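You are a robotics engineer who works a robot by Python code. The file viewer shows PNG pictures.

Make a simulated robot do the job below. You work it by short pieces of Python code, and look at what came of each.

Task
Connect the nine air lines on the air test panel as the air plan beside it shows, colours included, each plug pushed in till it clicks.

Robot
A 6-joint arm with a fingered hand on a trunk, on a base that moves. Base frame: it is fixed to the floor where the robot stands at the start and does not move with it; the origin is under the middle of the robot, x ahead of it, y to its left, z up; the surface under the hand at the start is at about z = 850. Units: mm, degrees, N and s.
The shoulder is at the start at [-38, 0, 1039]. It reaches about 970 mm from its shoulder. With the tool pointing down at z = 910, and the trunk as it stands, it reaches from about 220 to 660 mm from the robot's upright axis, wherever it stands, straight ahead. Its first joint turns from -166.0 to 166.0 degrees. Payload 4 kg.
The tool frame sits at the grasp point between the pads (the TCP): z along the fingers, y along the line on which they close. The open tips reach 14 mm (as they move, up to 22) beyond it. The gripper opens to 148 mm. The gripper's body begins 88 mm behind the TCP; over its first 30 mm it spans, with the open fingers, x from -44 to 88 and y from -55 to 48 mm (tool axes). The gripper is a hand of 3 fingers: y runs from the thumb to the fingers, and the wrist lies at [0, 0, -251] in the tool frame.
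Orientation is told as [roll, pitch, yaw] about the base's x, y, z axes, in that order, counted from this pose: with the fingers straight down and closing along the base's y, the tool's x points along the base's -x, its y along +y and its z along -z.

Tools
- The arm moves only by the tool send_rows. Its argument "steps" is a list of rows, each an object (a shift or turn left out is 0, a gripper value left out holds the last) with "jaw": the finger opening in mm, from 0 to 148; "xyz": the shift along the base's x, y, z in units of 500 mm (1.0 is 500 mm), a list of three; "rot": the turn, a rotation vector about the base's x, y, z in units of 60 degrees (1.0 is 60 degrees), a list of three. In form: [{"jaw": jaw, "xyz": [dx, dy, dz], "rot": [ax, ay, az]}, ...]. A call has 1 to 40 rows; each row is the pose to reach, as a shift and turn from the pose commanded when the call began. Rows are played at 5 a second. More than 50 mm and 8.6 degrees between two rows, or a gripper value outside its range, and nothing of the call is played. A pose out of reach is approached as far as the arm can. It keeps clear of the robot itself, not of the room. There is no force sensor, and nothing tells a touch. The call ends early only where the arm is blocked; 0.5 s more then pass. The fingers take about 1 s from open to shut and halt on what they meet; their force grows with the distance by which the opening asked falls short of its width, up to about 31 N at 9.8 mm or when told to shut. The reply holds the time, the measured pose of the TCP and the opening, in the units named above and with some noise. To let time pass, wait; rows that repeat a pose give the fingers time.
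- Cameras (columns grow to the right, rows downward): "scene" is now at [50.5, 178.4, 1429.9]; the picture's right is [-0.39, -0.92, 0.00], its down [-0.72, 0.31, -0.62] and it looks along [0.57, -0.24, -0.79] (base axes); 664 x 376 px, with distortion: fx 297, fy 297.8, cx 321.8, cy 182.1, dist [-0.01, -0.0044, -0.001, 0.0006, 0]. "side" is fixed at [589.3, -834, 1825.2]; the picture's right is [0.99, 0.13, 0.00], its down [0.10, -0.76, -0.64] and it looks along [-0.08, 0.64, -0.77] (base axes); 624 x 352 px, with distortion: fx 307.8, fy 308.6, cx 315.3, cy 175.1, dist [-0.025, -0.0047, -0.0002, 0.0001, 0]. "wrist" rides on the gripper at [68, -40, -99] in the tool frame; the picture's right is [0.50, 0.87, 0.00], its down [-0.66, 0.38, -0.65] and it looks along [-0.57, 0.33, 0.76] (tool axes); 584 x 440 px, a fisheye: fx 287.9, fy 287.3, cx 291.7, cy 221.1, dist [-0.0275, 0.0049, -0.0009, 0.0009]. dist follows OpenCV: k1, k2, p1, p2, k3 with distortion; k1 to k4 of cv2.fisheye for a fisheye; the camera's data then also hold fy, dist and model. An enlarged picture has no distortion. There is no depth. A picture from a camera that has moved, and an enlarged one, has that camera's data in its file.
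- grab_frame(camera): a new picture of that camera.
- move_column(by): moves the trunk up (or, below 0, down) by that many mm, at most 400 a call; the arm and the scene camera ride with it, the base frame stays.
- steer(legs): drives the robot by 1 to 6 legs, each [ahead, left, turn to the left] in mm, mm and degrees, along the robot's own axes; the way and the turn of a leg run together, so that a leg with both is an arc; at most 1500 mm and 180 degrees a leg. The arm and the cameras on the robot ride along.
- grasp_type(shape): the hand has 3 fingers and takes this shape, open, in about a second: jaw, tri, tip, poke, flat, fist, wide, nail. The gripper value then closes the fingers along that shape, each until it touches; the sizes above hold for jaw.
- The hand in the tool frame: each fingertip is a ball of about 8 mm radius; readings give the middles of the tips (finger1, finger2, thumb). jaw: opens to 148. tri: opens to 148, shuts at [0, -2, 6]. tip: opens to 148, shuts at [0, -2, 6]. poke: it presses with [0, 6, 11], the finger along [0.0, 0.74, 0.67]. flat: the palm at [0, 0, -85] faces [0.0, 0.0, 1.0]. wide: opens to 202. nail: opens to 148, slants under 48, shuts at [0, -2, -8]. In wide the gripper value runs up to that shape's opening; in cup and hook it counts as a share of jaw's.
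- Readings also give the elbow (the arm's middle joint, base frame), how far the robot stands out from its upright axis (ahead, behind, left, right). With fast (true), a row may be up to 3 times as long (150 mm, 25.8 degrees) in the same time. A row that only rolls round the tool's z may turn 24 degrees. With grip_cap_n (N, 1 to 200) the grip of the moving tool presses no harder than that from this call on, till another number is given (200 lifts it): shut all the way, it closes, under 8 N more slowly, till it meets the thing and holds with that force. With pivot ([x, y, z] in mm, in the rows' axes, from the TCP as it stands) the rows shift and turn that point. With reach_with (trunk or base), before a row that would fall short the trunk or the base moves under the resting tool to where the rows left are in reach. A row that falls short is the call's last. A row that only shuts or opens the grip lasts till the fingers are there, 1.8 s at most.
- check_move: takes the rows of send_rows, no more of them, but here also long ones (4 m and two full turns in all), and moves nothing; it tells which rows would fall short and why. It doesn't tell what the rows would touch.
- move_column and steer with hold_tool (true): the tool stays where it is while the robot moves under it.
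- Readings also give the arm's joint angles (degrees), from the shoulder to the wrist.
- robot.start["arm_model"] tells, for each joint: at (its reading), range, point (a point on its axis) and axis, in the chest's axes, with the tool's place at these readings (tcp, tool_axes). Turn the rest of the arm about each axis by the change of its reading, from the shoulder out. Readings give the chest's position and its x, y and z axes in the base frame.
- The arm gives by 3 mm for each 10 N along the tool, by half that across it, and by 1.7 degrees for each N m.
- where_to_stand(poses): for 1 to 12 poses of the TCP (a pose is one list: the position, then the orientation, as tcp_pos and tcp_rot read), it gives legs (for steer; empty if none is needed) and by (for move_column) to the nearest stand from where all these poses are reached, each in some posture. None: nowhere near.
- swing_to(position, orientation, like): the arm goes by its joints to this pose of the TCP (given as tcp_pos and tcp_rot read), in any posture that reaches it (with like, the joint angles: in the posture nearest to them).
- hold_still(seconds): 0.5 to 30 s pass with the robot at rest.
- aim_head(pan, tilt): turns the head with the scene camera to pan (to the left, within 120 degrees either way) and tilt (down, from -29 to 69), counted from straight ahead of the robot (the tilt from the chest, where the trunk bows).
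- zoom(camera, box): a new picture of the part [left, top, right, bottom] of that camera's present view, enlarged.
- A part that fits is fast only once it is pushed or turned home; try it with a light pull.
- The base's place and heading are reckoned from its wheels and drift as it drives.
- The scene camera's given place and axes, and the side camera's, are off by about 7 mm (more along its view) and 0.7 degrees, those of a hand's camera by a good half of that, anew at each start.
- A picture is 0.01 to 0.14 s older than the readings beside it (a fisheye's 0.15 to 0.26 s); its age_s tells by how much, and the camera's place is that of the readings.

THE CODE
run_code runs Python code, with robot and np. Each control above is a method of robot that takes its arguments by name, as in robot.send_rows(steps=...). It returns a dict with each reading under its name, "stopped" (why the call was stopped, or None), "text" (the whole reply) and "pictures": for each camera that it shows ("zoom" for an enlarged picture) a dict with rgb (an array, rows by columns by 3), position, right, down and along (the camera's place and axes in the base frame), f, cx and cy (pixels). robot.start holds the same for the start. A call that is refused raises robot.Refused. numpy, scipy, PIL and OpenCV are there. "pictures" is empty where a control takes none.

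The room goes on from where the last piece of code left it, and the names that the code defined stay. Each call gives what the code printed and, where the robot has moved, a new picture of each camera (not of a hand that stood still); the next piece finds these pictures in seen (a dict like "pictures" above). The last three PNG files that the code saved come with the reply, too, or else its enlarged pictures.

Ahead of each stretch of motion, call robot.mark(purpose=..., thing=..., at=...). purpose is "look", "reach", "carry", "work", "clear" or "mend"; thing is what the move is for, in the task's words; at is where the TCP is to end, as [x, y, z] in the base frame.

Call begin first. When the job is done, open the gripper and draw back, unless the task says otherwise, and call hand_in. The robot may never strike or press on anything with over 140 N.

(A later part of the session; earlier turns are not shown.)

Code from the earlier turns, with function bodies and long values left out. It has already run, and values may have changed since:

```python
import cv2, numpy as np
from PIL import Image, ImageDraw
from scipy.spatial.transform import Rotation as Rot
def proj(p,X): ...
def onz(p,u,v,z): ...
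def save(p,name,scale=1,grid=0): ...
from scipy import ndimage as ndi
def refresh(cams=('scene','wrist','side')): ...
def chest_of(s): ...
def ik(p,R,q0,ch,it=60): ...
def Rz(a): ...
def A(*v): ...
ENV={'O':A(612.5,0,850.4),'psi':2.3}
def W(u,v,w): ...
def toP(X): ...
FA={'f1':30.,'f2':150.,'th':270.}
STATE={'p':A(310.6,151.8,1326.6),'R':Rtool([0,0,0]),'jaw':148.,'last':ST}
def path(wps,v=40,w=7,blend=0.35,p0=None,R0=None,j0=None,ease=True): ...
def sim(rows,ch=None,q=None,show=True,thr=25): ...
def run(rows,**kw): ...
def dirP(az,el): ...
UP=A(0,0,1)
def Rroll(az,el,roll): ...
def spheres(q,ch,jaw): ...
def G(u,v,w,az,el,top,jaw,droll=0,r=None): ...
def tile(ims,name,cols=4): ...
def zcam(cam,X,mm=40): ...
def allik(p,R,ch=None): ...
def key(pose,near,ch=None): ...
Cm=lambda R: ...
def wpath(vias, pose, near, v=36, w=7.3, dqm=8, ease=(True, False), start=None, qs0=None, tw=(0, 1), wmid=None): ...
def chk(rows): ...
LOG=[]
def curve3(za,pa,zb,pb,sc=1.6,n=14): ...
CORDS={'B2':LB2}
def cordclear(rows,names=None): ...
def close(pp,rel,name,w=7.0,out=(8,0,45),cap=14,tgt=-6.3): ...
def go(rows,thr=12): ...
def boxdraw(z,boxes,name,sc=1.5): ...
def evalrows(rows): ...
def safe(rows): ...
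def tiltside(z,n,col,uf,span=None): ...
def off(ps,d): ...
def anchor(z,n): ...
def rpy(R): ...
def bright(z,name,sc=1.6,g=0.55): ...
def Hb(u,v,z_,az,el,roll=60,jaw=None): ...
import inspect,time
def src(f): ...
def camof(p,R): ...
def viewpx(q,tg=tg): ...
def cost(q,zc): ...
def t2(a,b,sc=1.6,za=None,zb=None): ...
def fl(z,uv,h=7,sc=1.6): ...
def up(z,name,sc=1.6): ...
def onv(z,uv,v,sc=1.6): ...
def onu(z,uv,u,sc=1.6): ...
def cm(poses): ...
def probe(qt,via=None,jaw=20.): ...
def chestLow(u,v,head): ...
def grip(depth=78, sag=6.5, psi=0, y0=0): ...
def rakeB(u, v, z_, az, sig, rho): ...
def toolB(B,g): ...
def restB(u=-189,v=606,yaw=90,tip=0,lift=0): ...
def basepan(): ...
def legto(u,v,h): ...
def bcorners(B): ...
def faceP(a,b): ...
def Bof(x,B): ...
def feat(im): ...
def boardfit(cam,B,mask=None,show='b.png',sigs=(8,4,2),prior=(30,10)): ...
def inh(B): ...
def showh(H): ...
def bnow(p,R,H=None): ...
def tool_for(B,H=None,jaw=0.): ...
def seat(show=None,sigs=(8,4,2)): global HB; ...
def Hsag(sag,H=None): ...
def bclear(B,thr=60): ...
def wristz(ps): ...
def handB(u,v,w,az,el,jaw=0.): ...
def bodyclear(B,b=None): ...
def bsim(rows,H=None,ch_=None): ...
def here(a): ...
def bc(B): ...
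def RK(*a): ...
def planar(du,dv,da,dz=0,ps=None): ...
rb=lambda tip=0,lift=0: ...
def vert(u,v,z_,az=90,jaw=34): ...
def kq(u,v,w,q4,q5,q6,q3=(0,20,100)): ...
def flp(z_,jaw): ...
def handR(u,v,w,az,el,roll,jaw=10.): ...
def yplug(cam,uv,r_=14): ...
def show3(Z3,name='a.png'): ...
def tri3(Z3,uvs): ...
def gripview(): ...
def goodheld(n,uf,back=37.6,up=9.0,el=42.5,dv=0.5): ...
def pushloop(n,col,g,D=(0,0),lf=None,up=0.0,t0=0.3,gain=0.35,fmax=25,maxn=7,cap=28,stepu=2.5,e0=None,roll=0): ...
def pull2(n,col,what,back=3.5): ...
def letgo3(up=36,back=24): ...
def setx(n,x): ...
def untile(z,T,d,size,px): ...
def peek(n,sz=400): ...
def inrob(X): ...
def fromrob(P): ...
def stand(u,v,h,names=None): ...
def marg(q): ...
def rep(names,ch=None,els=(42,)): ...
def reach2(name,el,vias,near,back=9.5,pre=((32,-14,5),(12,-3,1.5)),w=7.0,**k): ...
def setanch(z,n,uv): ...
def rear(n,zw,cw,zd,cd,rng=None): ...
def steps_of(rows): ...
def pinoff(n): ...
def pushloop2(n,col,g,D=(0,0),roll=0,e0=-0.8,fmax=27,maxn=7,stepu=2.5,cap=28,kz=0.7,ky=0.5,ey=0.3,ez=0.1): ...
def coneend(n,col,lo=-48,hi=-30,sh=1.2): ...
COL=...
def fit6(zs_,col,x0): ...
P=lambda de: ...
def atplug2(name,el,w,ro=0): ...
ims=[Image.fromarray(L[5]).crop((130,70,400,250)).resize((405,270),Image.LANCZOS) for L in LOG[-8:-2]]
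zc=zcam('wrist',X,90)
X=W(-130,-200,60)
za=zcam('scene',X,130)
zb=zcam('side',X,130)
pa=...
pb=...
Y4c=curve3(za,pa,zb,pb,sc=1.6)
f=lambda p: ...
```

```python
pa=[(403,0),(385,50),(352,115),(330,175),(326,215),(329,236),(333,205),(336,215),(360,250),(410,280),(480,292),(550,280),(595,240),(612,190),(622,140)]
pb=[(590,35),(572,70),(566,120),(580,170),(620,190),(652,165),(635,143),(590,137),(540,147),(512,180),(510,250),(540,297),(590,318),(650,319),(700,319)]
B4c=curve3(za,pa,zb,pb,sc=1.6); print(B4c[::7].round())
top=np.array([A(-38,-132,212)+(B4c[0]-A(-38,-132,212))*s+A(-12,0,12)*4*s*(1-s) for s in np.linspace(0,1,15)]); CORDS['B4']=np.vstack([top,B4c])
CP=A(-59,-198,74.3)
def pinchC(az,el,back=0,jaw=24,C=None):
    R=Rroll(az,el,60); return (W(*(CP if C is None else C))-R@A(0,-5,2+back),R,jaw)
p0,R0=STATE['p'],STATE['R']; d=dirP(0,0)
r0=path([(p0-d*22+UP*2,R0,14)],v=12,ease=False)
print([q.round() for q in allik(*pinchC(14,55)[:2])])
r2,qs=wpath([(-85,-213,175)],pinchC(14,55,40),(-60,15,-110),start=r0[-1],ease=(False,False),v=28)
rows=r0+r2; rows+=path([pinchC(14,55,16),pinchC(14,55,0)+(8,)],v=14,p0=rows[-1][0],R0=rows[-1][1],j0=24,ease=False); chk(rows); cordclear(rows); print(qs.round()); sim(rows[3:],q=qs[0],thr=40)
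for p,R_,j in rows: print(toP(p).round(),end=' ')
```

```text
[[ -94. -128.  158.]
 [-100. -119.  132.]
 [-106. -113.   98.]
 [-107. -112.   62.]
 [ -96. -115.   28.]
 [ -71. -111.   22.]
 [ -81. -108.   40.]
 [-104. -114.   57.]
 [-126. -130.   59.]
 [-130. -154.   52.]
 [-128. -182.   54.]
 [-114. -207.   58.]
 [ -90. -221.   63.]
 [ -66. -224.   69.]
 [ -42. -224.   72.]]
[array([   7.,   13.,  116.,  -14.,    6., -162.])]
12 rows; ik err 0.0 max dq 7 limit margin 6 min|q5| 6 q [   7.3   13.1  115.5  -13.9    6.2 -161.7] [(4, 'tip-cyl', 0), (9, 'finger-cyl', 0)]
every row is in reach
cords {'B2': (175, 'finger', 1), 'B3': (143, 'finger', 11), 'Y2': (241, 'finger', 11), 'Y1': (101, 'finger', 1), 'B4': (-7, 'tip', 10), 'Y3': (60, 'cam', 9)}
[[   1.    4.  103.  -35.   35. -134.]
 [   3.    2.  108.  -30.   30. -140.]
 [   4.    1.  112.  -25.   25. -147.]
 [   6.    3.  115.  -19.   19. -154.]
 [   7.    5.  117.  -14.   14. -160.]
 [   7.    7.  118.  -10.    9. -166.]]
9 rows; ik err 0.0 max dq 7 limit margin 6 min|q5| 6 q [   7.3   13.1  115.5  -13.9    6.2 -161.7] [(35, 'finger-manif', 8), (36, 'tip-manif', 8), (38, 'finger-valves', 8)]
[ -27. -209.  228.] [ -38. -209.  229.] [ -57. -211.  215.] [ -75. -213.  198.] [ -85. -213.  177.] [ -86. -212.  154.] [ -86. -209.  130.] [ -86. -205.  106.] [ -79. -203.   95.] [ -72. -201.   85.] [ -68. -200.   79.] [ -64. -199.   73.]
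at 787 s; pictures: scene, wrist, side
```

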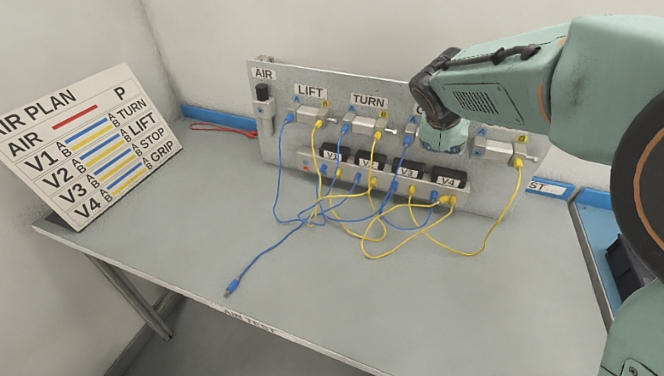

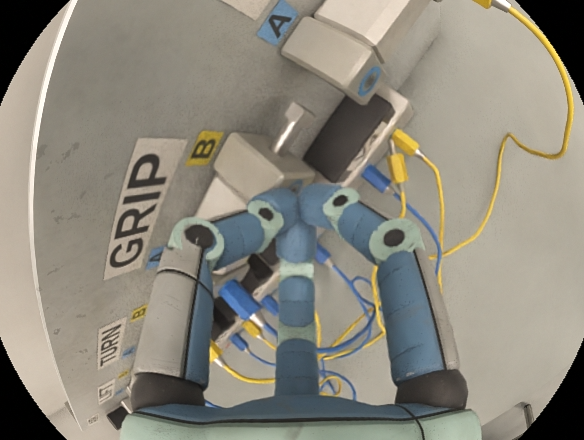

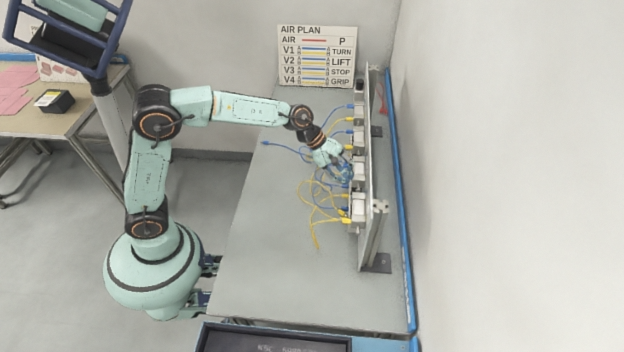

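```python
AZ,EL=5,54
print([q.round() for q in allik(*pinchC(AZ,EL)[:2])])
r2,qs=wpath([(-80,-211,172)],pinchC(AZ,EL,42,20),(-55,12,-115),start=r0[-1],ease=(False,False),v=28)
rows=r0+r2; rows+=path([pinchC(AZ,EL,20,20)],v=13,p0=rows[-1][0],R0=rows[-1][1],j0=20,ease=False); chk(rows); cordclear(rows); safe(rows)
robot.mark(purpose='mend',thing='yellow air line whose plug slipped at GRIP B',at=pinchC(AZ,EL)[0].tolist()); run(rows,grip_cap_n=8)
refresh(); zw=zcam('wrist',W(*CP),45); zd=zcam('side',W(*CP),50)
def markpts(z,pts,col='red'):
    im=Image.fromarray(z['rgb']); dr=ImageDraw.Draw(im)
    for u,v in proj(z,np.array([W(*p) for p in pts])): dr.ellipse([u-3,v-3,u+3,v+3],outline=col)
    return im
markpts(zw,[CP,(-41,-232.3,77.2),(-35.3,-224.9,74.5)]).save('a.png'); markpts(zd,[CP,(-41,-232.3,77.2)]).save('b.png')
```

```text
[array([   4.,   13.,  115.,  -58.,   11., -109.]), array([  4.,  13., 115., 122., -11.,  71.])]
9 rows; ik err 0.0 max dq 6 limit margin 29 min|q5| 12 q [   3.6   10.4  117.   -52.2   12.  -113.9] [(4, 'tip-cyl', 0), (9, 'finger-cyl', 0)]
every row is in reach
cords {'B2': (173, 'hand', 8), 'B3': (143, 'finger', 8), 'Y2': (234, 'finger', 6), 'Y1': (101, 'hand', 8), 'B4': (3, 'tip', 8), 'Y3': (65, 'cam', 8)}
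t 789.0 stopped None tcp [551.1, -190.6, 939.0] [-36.1, -0.1, 98.2] err [-0.1  0.  -1.9] [ 0.1 -0.1 -0. ] open 18.9
at 789 s; pictures: scene, wrist, side, a.png, b.png
```

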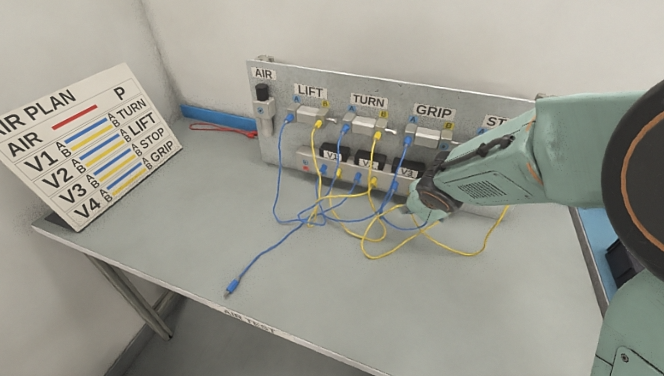

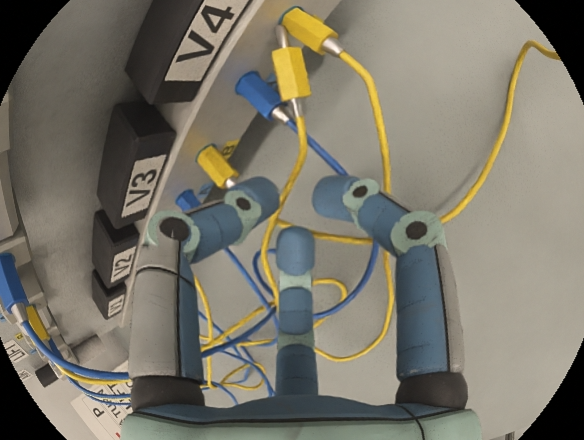

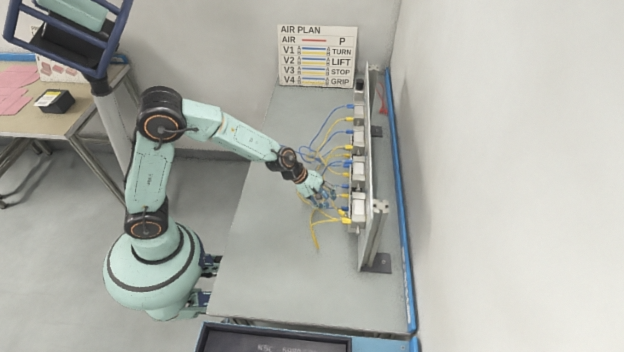

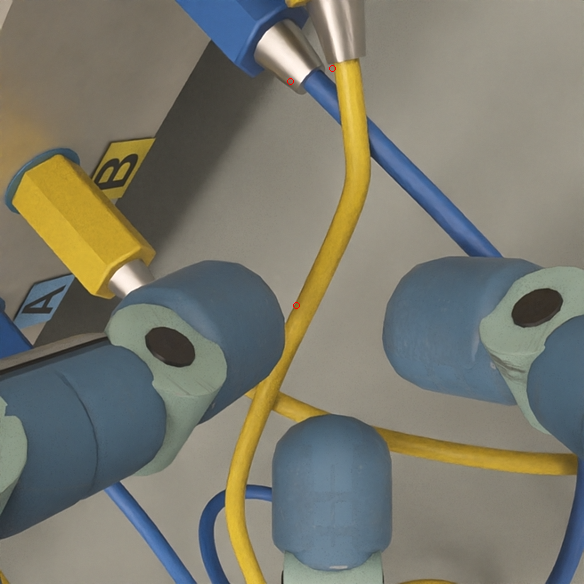

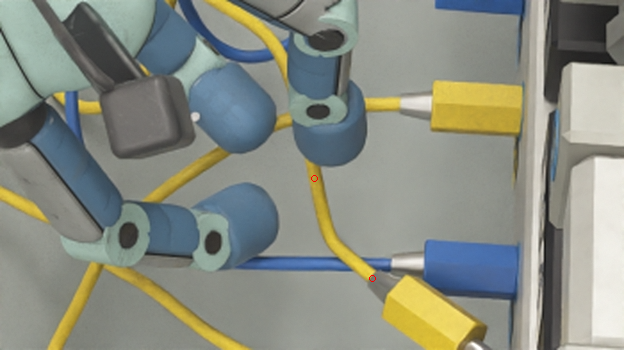

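```python
CP=A(-59.5,-198,73.8)
rows=path([pinchC(AZ,EL,0,21)],v=8,ease=False); run(rows,grip_cap_n=8)
refresh(); zw=zcam('wrist',W(*CP),45); zd=zcam('side',W(*CP),50); save(zw,'a.png'); save(zd,'b.png')
```

```text
t 790.0 stopped None tcp [561.3, -188.9, 923.6] [-36.2, -0.2, 98.2] err [-1.   0.1 -0.7] [ 0.2 -0.2 -0. ] open 20.0
at 790 s; pictures: scene, wrist, side, a.png, b.png
```

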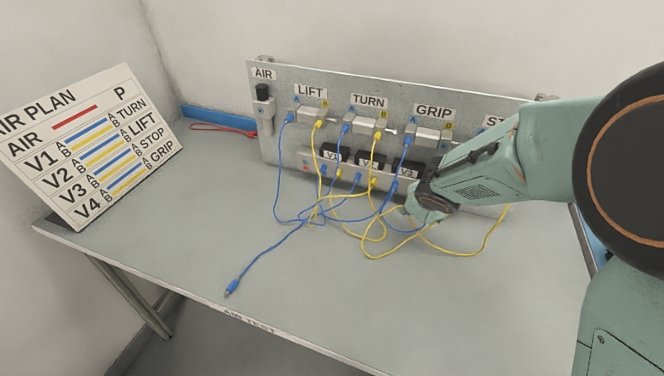

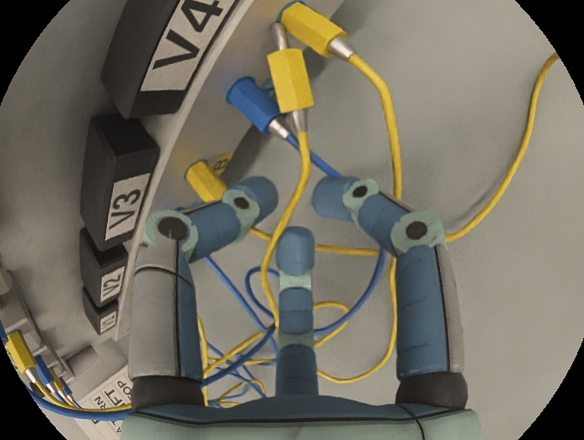

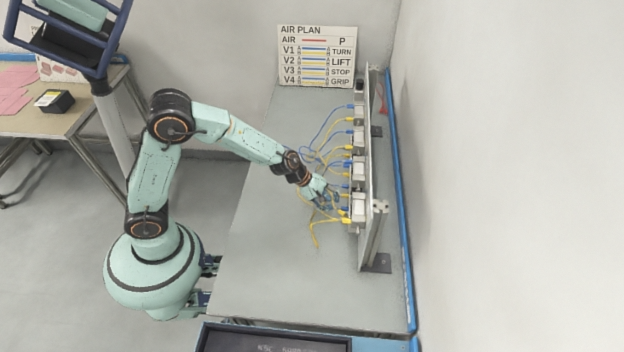

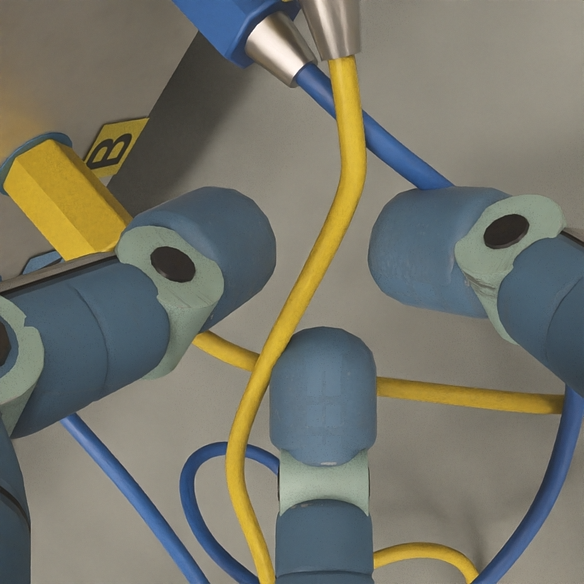

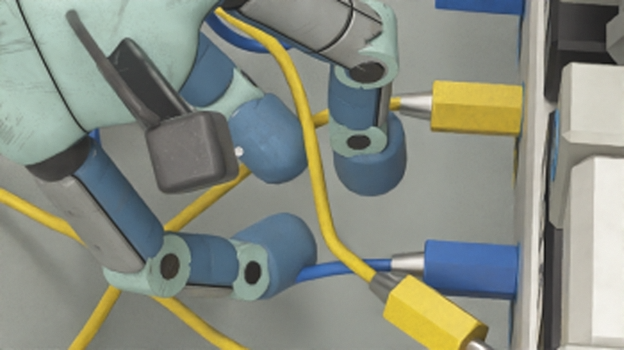

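```python
p0,R0=STATE['p'],STATE['R']
run([(p0,R0,14.),(p0,R0,8.),(p0,R0,2.),(p0,R0,0.)],grip_cap_n=8); print(STATE['last']['fingertips'])
run(path([(p0+UP*22-d*10,R0,0.),(p0+UP*48-d*32,R0,0.)],v=16),grip_cap_n=10); print(STATE['last']['fingertips'])
refresh(); X=STATE['p']; zw=zcam('wrist',X,70); zd=zcam('side',X,80); save(zw,'a.png'); save(zd,'b.png')
```

```text
t 791.3 stopped None tcp [561.4, -189.0, 923.5] [-36.2, -0.2, 98.2] err [-0.9 -0.  -0.8] [ 0.2 -0.2 -0. ] open 9.9
[[7.4, 5.1, 3.9], [-8.2, 4.5, 4.3], [0.5, -9.8, 4.0]]
t 792.9 stopped None tcp [529.5, -190.5, 974.1] [-36.2, -0.2, 98.2] err [-0.9  0.3  1.8] [ 0.2 -0.2 -0. ] open 9.6
[[7.4, 5.1, 3.9], [-7.9, 3.9, 4.4], [0.5, -9.8, 4.0]]
at 793 s; pictures: scene, wrist, side, a.png, b.png
```

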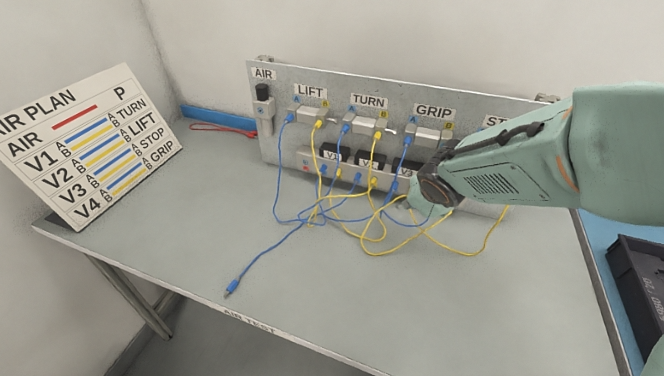

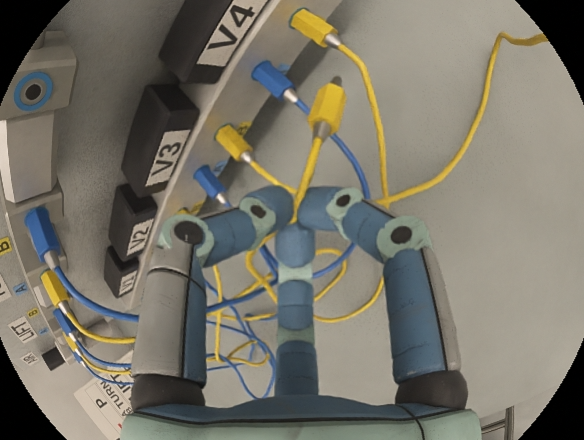

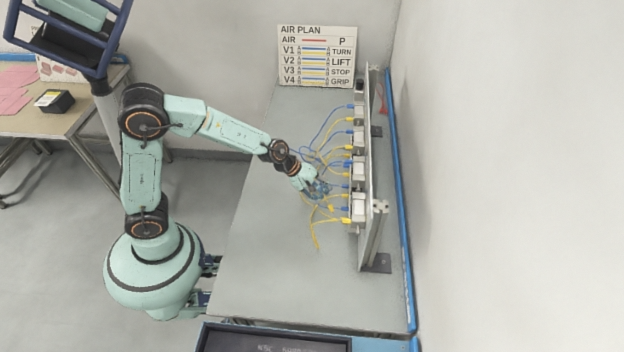

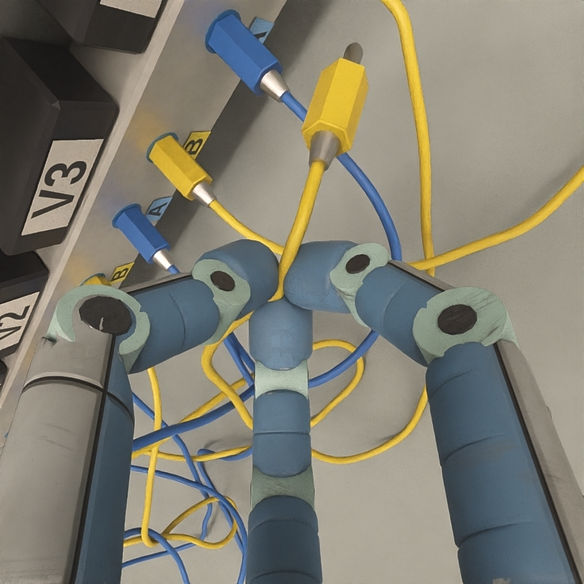

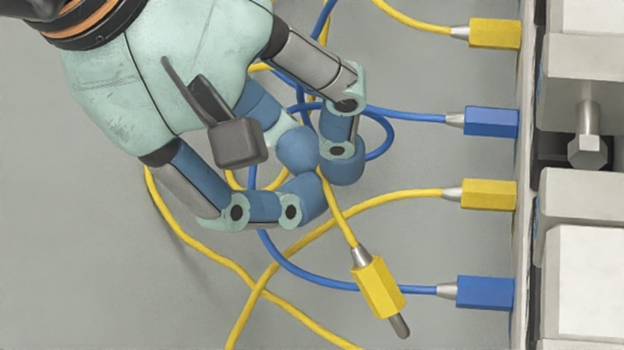

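```python
print(tri3([zw,zd],[(355,47),(403,333)]),tri3([zw,zd],[(319,165),(357,248)]),toP(STATE['p']))
def cordpose(C,az,el,jaw=0.):
    R=Rroll(az,el,60); return (W(*C)-R@A(0,-3,4),R,jaw)
fin=cordpose((-335,-105,15.5),148,62); print([q.round() for q in allik(*fin[:2])])
pre=cordpose((-322,-62,70),145,62); qn=key(pre,(-140,-50,-130))[0]; print(qn.round())
r2,qs=wpath([(-170,-175,160),(-265,-100,135)],pre,qn,ease=(True,False),w=8,dqm=9,wmid=(-92,-22,-116))
rows=r2+path([cordpose((-329,-80,34),147,62),fin+(10,)],v=16,p0=r2[-1][0],R0=r2[-1][1],j0=0,ease=False); chk(rows); cordclear(rows); print(qs[::2].round())
for p,R_,j in rows[::2]:
    a=Rz(-ENV['psi'])@R_@A(1,0,0); z_=Rz(-ENV['psi'])@R_[:,2]; print(toP(p).round(),np.degrees([np.arctan2(a[1],a[0]),np.arcsin(a[2]),-np.arcsin(z_[2])]).round())
```

```text
(array([ -50.6, -252.9,   78.2]), array([0.8, 0.8])) (array([ -73.9, -226.9,  104.5]), array([1., 1.])) [ -96.7 -198.5  120.5]
[array([  -3.,   18.,  117., -150.,  -54., -141.]), array([ -3.,  18., 117.,  30.,  54.,  39.])]
[  -6.   15.  109. -152.  -60. -131.]
25 rows; ik err 0.0 max dq 10 limit margin 10 min|q5| 0 q [  -2.5   17.6  116.7 -150.3  -53.9 -141.4] [(2, 'tip-table', 24), (13, 'finger-table', 24)]
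every row is in reach
cords {'B2': (101, 'cam', 21), 'B3': (162, 'finger', 18), 'Y2': (100, 'cam', 20), 'Y1': (53, 'finger', 20), 'B4': (51, 'tip', 0), 'Y3': (89, 'cam', 0)}
[[   2.    2.  122.  -48.   12. -121.]
 [   3.   -6.  132.  -62.   -0. -117.]
 [   5.  -10.  137.  -77.  -11. -116.]
 [   6.  -10.  137.  -91.  -21. -116.]
 [   6.   -8.  135. -103.  -30. -117.]
 [   6.   -4.  131. -114.  -37. -119.]
 [   4.   -0.  127. -124.  -44. -121.]
 [   1.    4.  121. -134.  -50. -124.]
 [  -2.   10.  115. -143.  -55. -127.]
 [  -6.   15.  109. -152.  -60. -131.]]
[-108. -196.  130.] [-82.  -0.  52.]
[-150. -183.  156.] [-68.   0.  46.]
[-187. -166.  159.] [-52.   3.  44.]
[-218. -141.  153.] [-37.   4.  45.]
[-244. -117.  144.] [-22.   5.  47.]
[-264. -100.  135.] [-6.  6. 50.]
[-281.  -89.  124.] [ 9.  6. 53.]
[-295.  -79.  108.] [25.  5. 57.]
[-307.  -71.   90.] [40.  3. 60.]
[-318.  -65.   72.] [55.  0. 62.]
[-323.  -78.   45.] [56.  0. 62.]
[-328.  -92.   29.] [57.  0. 62.]
[-331. -107.   18.] [58.  0. 62.]
at 793 s; pictures: scene, wrist, side
```

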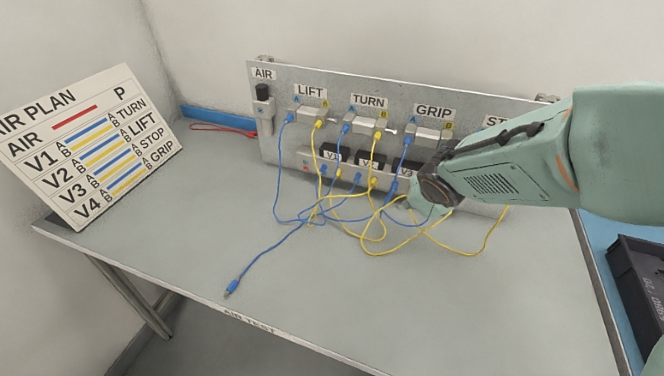

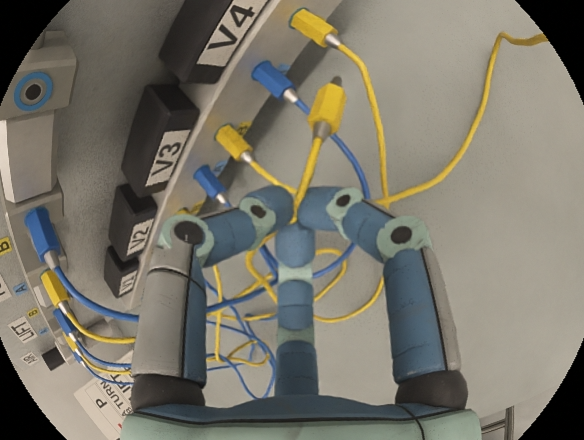

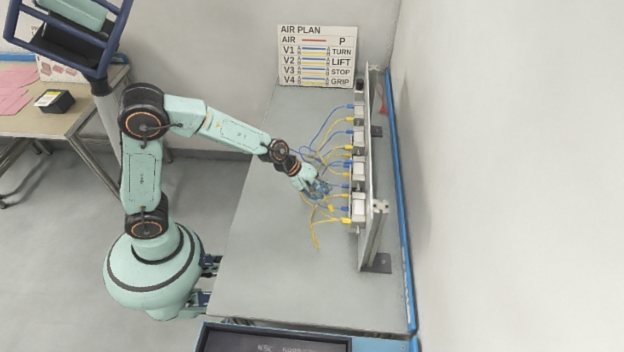

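```python
robot.mark(purpose='mend',thing='lay the yellow plug on the bench for a new grip',at=rows[-1][0].tolist()); go(rows)
refresh(); X=W(-335,-50,8); za=zcam('scene',X,70); zb=zcam('side',X,70); zw=zcam('wrist',X,60); save(za,'a.png'); save(zb,'b.png'); save(zw,'c.png')
```

```text
t 798.4 stopped None tcp [293.9, -113.7, 871.2] [-28.1, 0.1, -118.8] err [ 2.7 -0.6  1.8] [ 0.1  0.  -0. ] open 9.5
at 798 s; pictures: scene, wrist, side, a.png, b.png, c.png
```

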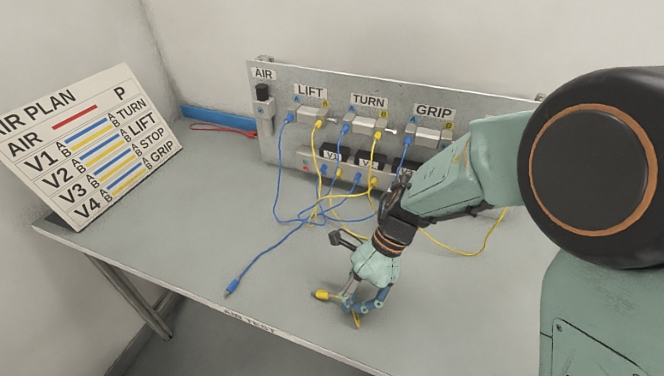

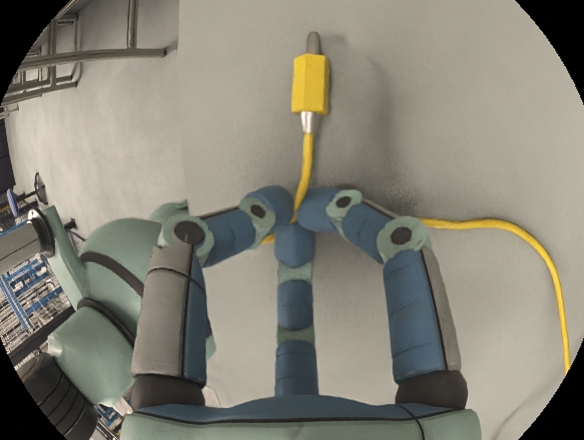

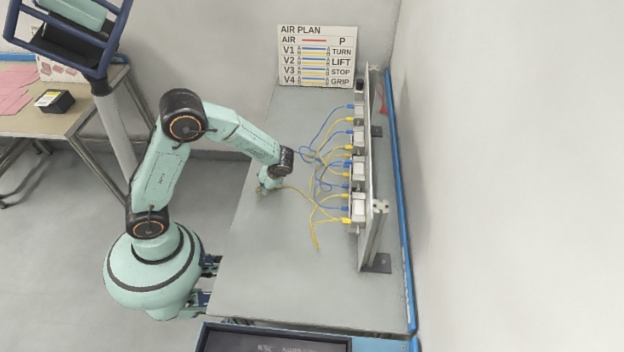

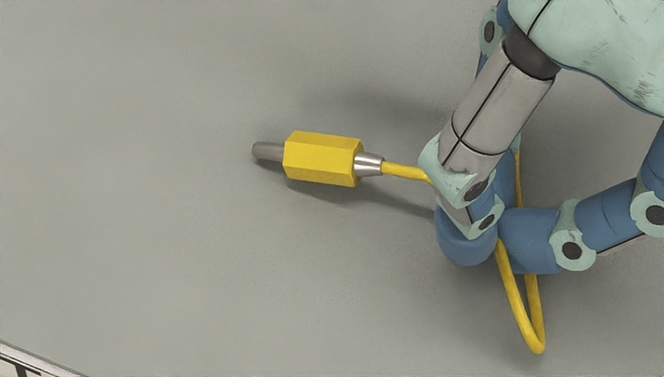

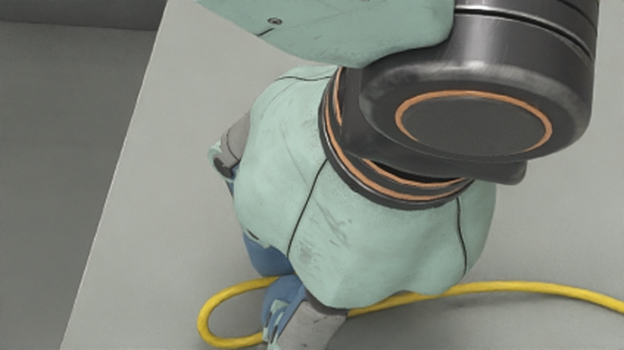

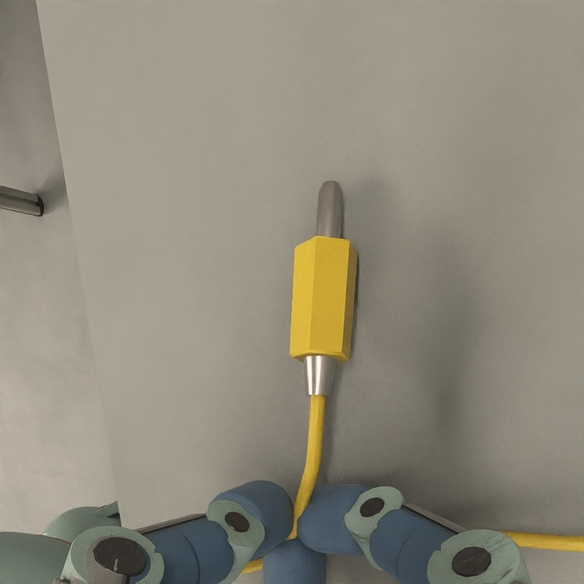

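```python
p0,R0=STATE['p'],STATE['R']; dv=Rz(ENV['psi'])@A(8,42,0)
rows=path([(p0+dv*0.6+UP*5,R0,0.),(p0+dv+UP*-1.5,R0,0.)],v=12,ease=False); p1=rows[-1][0]
rows+=[(p1,R0,10.),(p1,R0,18.),(p1+UP*3,R0,26.)]; rows+=path([(p1+UP*30-R0[:,2]*30,R0,28.)],v=18,p0=rows[-1][0],j0=26,ease=False); chk(rows); cordclear(rows)
run(rows,grip_cap_n=8); time.sleep(0.5)
refresh(); X=W(-335,-10,8); za=zcam('scene',X,90); zb=zcam('side',X,90); zw=zcam('wrist',X,80); save(za,'a.png'); save(zb,'b.png'); save(zw,'c.png')
```

```text
11 rows; ik err 0.0 max dq 2 limit margin 11 min|q5| 54 q [  -5.3   15.7  107.7 -152.9  -62.4 -133.1] [(-1, 'tip-table', 5), (10, 'finger-table', 5)]
every row is in reach
cords {'B2': (76, 'cam', 5), 'B3': (145, 'finger', 6), 'Y2': (74, 'cam', 3), 'Y1': (35, 'finger', 6), 'B4': (105, 'drum', 3), 'Y3': (179, 'drum', 0)}
t 801.5 stopped None tcp [309.0, -78.4, 923.8] [-28.0, 0.1, -118.7] err [-0.1 -0.9 -0.6] [ 0.1 -0.   0.1] open 28.1
at 802 s; pictures: scene, wrist, side, a.png, b.png, c.png
```

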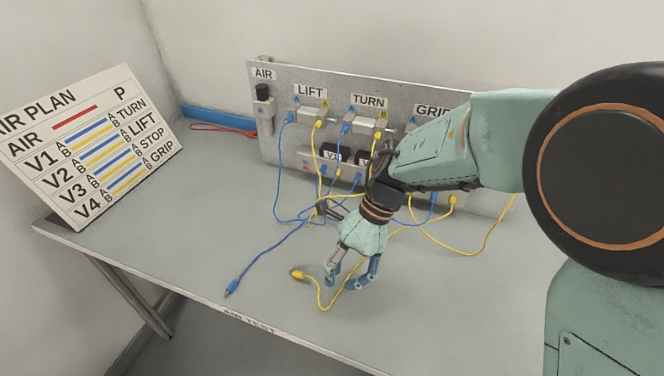

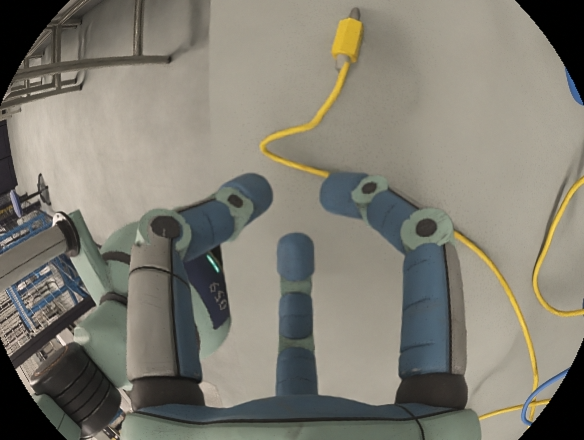

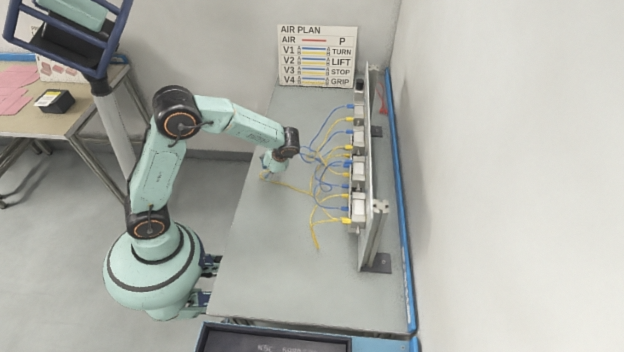

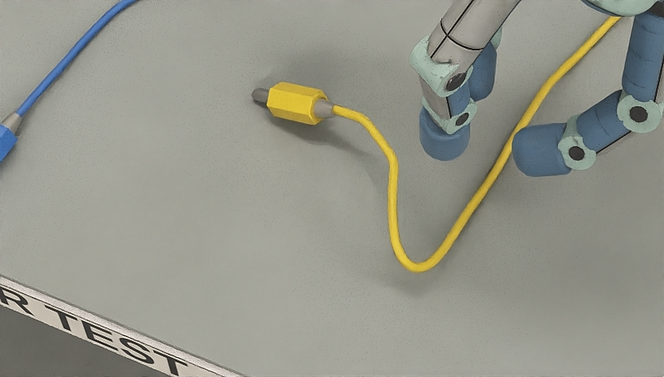

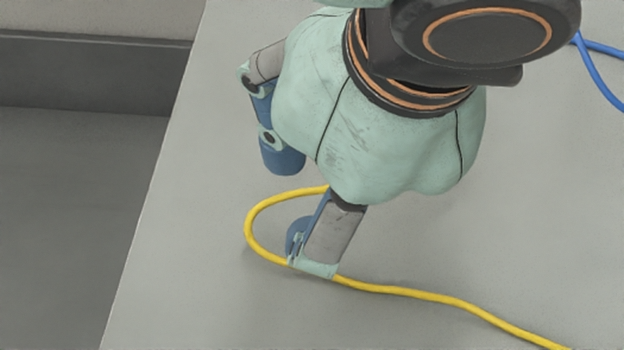

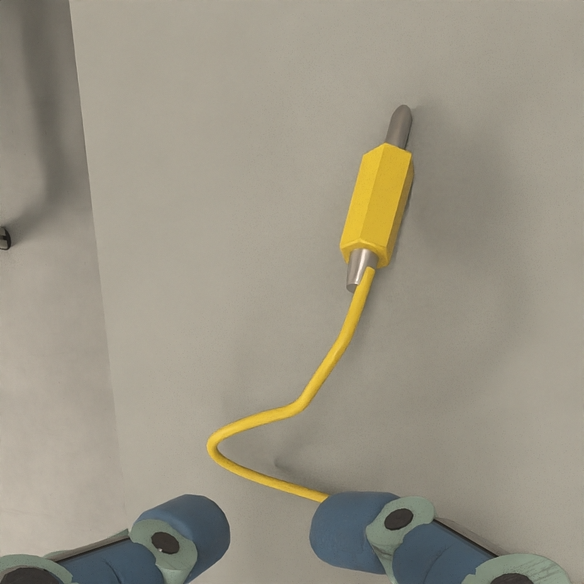

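```python
time.sleep(1.0); refresh(); X=toP(onz(za,295,103,ENV['O'][2]+11)); print(X)
za=zcam('scene',W(*X),40); zw=zcam('wrist',W(*X),40); save(zw,'b.png')
x6=fit6([za,zw],'y',[X[0],X[1],11,85,17])
```

```text
[-303.8   22.9   11. ]
17.56 [ -329.2   -23.    218.   -238.4    87.4 -1594.7     0.      0. ]
33.25 [-301.8  -16.5   14.2  -46.4   42.5  320.     0.7    0.9]
27.38 [-308.4   10.2   10.7   27.1   63.3  -58.6    5.    -6. ]
at 805 s; pictures: b.png, a.png
```

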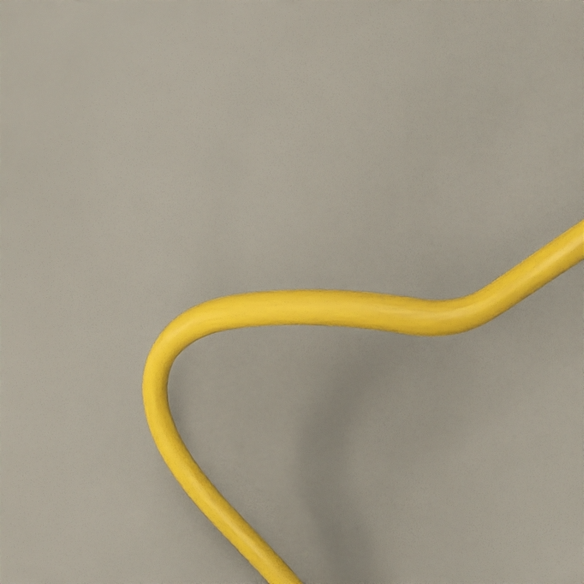

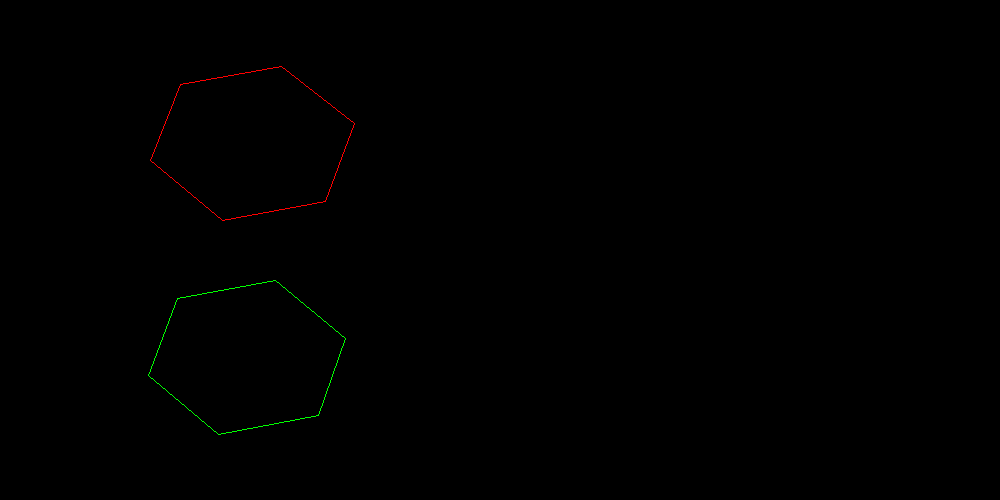

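```python
refresh(); X=W(-300,-10,8); za=zcam('scene',X,120); zw=zcam('wrist',X,110); zb=zcam('side',X,120); save(za,'a.png'); save(zw,'b.png'); save(zb,'c.png')
```

```text
at 807 s; pictures: a.png, b.png, c.png
```

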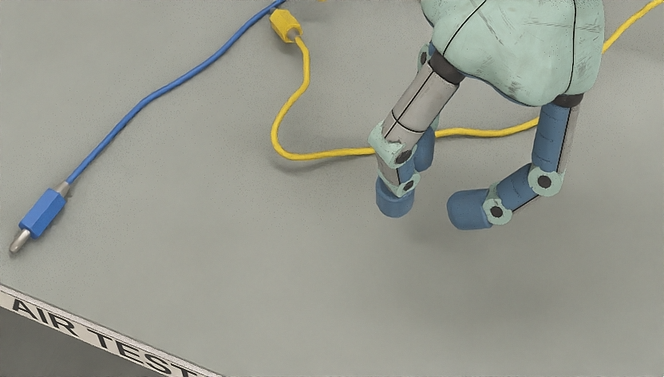

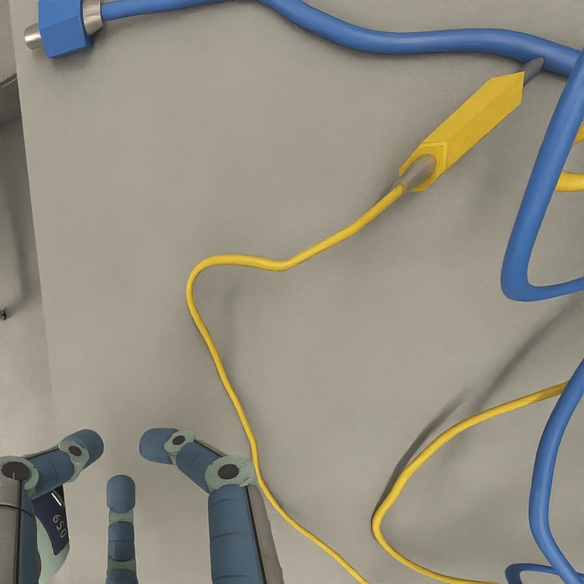

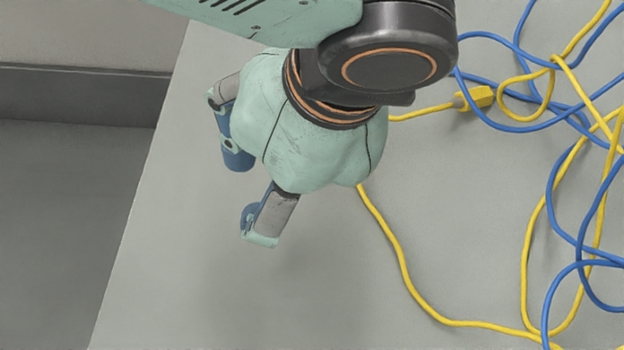

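```python
X=W(-215,80,40); za=zcam('scene',X,110); zb=zcam('side',X,110)
Image.fromarray(za['rgb']).resize((1062,603),Image.LANCZOS).save('a.png'); Image.fromarray(zb['rgb']).resize((998,560),Image.LANCZOS).save('b.png')
```

```text
at 807 s; pictures: a.png, b.png
```

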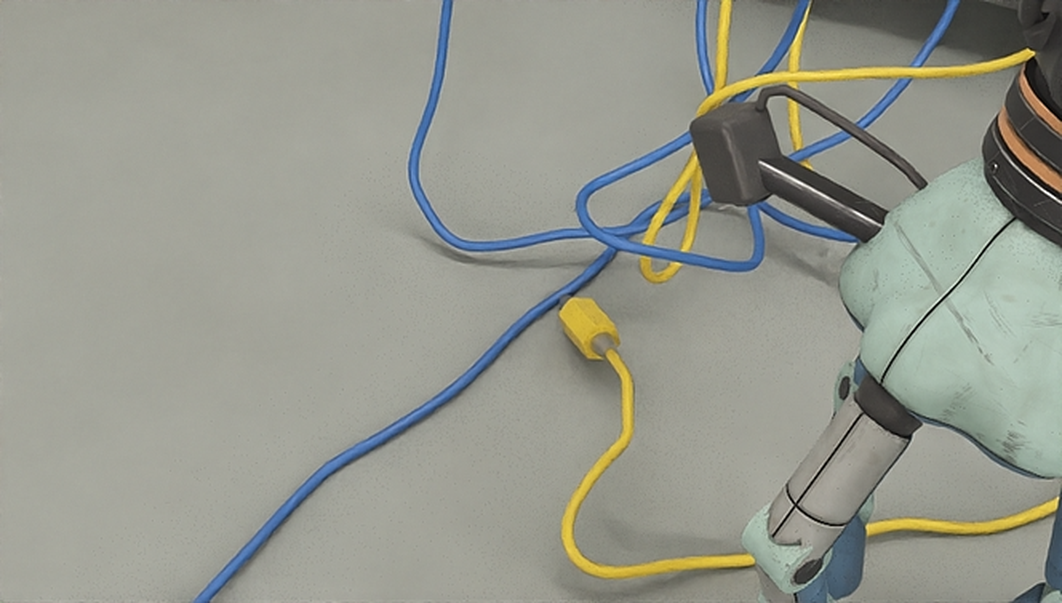

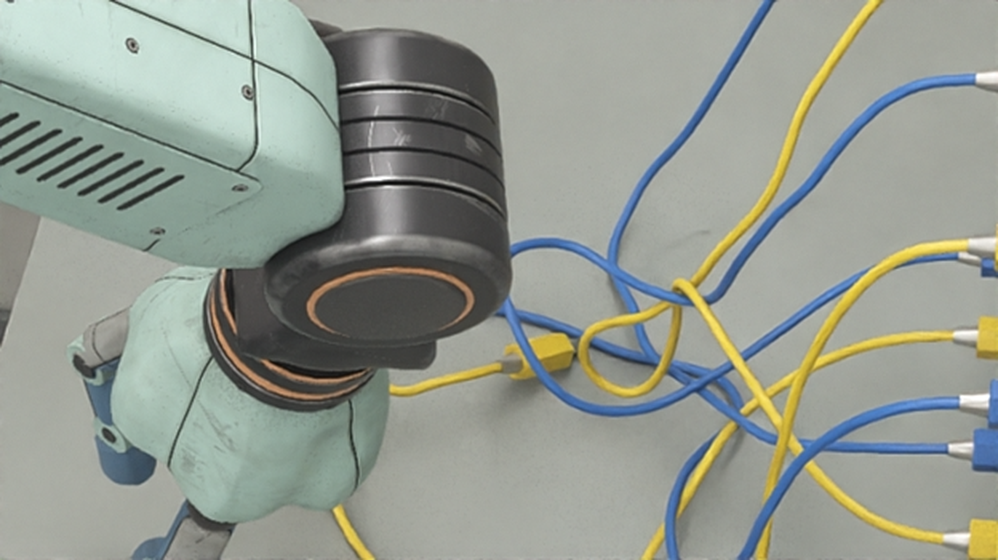

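```python
t,e1=tri3([za,zb],[f((565,298)),f((583,339))]); c,e2=tri3([za,zb],[f((610,352)),f((499,367))]); ax=(t-c)/np.linalg.norm(t-c)
print(t.round(1),e1,c.round(1),e2,np.linalg.norm(t-c),np.degrees([np.arctan2(ax[1],ax[0]),-np.arcsin(ax[2])]))
B2c=curve3(za,[(690,138),(640,162),(595,186),(580,208),(600,235),(650,254),(700,264),(745,267),(760,245),(756,208)],zb,[(670,293),(615,270),(560,243),(520,250),(507,290),(520,340),(555,388),(610,411),(670,400),(720,372)]); print(B2c[::8].round())
Y2c=curve3(za,[(695,160),(670,200),(648,245),(646,268),(660,278),(680,262),(692,220),(697,170)],zb,[(665,305),(625,320),(592,330),(584,360),(605,385),(640,392),(665,365),(678,310)]); print(Y2c[::10].round())
CORDS['B2']=B2c; CORDS['Y2']=Y2c
hc=t-ax*27; X=W(*hc); zs_=zcam('scene',X,35); zd_=zcam('side',X,35); x6=fit6([zs_,zd_],'y',[hc[0],hc[1],hc[2],np.degrees(np.arctan2(ax[1],ax[0])),14])
```

```text
[-183.6   83.8    3.6] [0.5 0.5] [-212.5   51.3   19.7] [0.1 0.1] 46.457452748811946 [48.3 20.3]
[[-147.   48.   69.]
 [-163.   57.   70.]
 [-179.   64.   74.]
 [-196.   67.   73.]
 [-205.   54.   73.]
 [-205.   39.   72.]
 [-200.   25.   66.]
 [-190.   14.   58.]
 [-177.    8.   50.]
 [-161.   13.   41.]
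 [-145.   20.   39.]
 [-134.   28.   33.]]
[[-148.   44.   63.]
 [-157.   43.   62.]
 [-166.   47.   53.]
 [-176.   50.   43.]
 [-178.   50.   26.]
 [-169.   44.   20.]
 [-157.   45.   17.]
 [-149.   44.   27.]
 [-144.   45.   43.]
 [-143.   46.   53.]]
4.94 [-198.8   66.2   10.6   47.7   23.1  -36.9   -0.1   -0.5]
10.9 [-199.3   65.9   11.5   44.4   23.2   -3.1    0.3   -0. ]
4.94 [-198.8   66.2   10.6   47.7   23.1   23.1   -0.1   -0.5]
at 807 s; pictures: a.png
```

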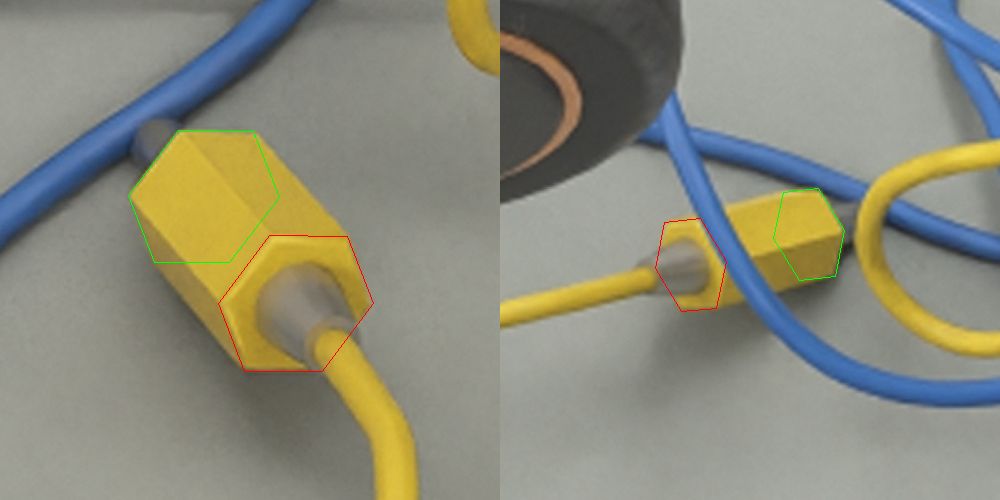

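```python
def ppt(c,az,tilt,roll,el=42,back=9.5):
    # the flat pick, carried over rigidly to a plug with centre c, tilt (nose down) and roll
    ax=dirP(az,tilt); a0=dirP(az,0); lat=np.cross(UP,a0); Q=Rot.from_rotvec(ax*np.radians(roll)).as_matrix()@Rot.from_rotvec(lat*np.radians(tilt)).as_matrix(); C0=W(c[0],c[1],7.1); C=W(*c)
    def pp(w,jaw=28,r=None,fwd=0,sh=(0,0)):
        a=np.radians(az); b=back-fwd-sh[0]; p,R,j=G(c[0]-b*np.cos(a)-sh[1]*np.sin(a),c[1]-b*np.sin(a)+sh[1]*np.cos(a),w,az,el,'th',jaw,0,r=r)
        return (C+Q@(p-C0)-A(0,0.5,0.8),Q@R,j)
    return pp
CY=A(-199,66.2,12.6); pp=ppt(CY,48,22,18); fin=pp(6.5,jaw=26); a0=dirP(48,0)
print([q.round() for q in allik(*fin[:2])])
pre=(fin[0]-a0*50+UP*36,fin[1],26)
r2,qs=wpath([(-290,-15,85)],pre,(-140,-22,-46),ease=(True,False),w=8,dqm=9)
rows=r2+path([(fin[0]-a0*18+UP*13,fin[1],26),fin+(7,)],v=14,p0=r2[-1][0],R0=r2[-1][1],j0=26,ease=False); chk(rows); print(qs[::2].round())
for r_ in rows[-9:]:
    q,_=ik(r_[0],r_[1],qs[-1],chest_of(STATE['last'])); C,r,nm=spheres(q,chest_of(STATE['last']),r_[2]); Pp=toP(C); o=[]
    for k in('B2','Y2'):
        d_=np.linalg.norm(Pp[:,None]-CORDS[k][None],axis=2).min(1)-r-2.3; i=np.argmin(d_); o.append((k,round(d_[i]),nm[i],Pp[i].round()))
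    print(toP(r_[0]).round(),o,[Pp[i].round().tolist() for i,n_ in enumerate(nm) if n_=='tip'])
```

```text
[array([ -15.,   24.,  104., -140.,  -21.,  -33.]), array([-15.,  24., 104.,  40.,  21., 147.])]
21 rows; ik err 0.0 max dq 7 limit margin 12 min|q5| 21 q [ -14.6   24.1  104.1 -140.3  -20.8  -32.7] [(1, 'tip-table', 20), (9, 'finger-table', 20)]
every row is in reach
[[  -6.   15.  108. -152.  -61. -129.]
 [  -8.   13.  110. -151.  -55. -115.]
 [  -9.   12.  111. -149.  -49. -100.]
 [ -11.   11.  112. -147.  -43.  -87.]
 [ -12.   11.  113. -145.  -38.  -73.]
 [ -13.   12.  114. -143.  -32.  -60.]
 [ -13.   13.  114. -142.  -27.  -47.]
 [ -14.   15.  113. -140.  -21.  -34.]]
[-249.   18.   70.] [('B2', 19, 'tip', array([-236.,   35.,   75.])), ('Y2', 58, 'tip', array([-236.,   35.,   75.]))] [[-240.0, 2.0, 57.0], [-270.0, 23.0, 65.0], [-236.0, 35.0, 75.0]]
[-240.   21.   66.] [('B2', 9, 'tip', array([-225.,   37.,   70.])), ('Y2', 46, 'tip', array([-225.,   37.,   70.]))] [[-234.0, 5.0, 52.0], [-261.0, 29.0, 61.0], [-225.0, 37.0, 70.0]]
[-232.   24.   60.] [('B2', 0, 'tip', array([-214.,   38.,   65.])), ('Y2', 34, 'tip', array([-214.,   38.,   65.]))] [[-227.0, 8.0, 46.0], [-251.0, 35.0, 57.0], [-214.0, 38.0, 65.0]]
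[-224.   33.   52.] [('B2', -4, 'finger', array([-199.,   45.,   77.])), ('Y2', 23, 'tip', array([-207.,   46.,   57.]))] [[-220.0, 16.0, 38.0], [-243.0, 43.0, 49.0], [-207.0, 46.0, 57.0]]
[-216.   41.   44.] [('B2', 3, 'finger', array([-191.,   53.,   69.])), ('Y2', 13, 'tip', array([-199.,   55.,   48.]))] [[-212.0, 25.0, 30.0], [-236.0, 52.0, 41.0], [-199.0, 55.0, 48.0]]
[-209.   49.   37.] [('B2', -4, 'finger', array([-182.,   57.,   77.])), ('Y2', 8, 'tip', array([-192.,   62.,   41.]))] [[-205.0, 32.0, 22.0], [-229.0, 59.0, 33.0], [-192.0, 62.0, 41.0]]
[-206.   53.   32.] [('B2', -10, 'finger', array([-178.,   61.,   73.])), ('Y2', 8, 'tip', array([-188.,   66.,   37.]))] [[-201.0, 36.0, 18.0], [-225.0, 64.0, 29.0], [-188.0, 66.0, 37.0]]
[-202.   57.   28.] [('B2', -7, 'finger', array([-174.,   65.,   69.])), ('Y2', 9, 'finger', array([-177.,   69.,   53.]))] [[-198.0, 41.0, 14.0], [-221.0, 68.0, 25.0], [-184.0, 71.0, 33.0]]
[-198.   62.   24.] [('B2', -3, 'finger', array([-168.,   65.,   81.])), ('Y2', 10, 'tip', array([-194.,   45.,   10.]))] [[-194.0, 45.0, 10.0], [-218.0, 72.0, 21.0], [-181.0, 75.0, 29.0]]
at 807 s; pictures: scene, wrist, side
```

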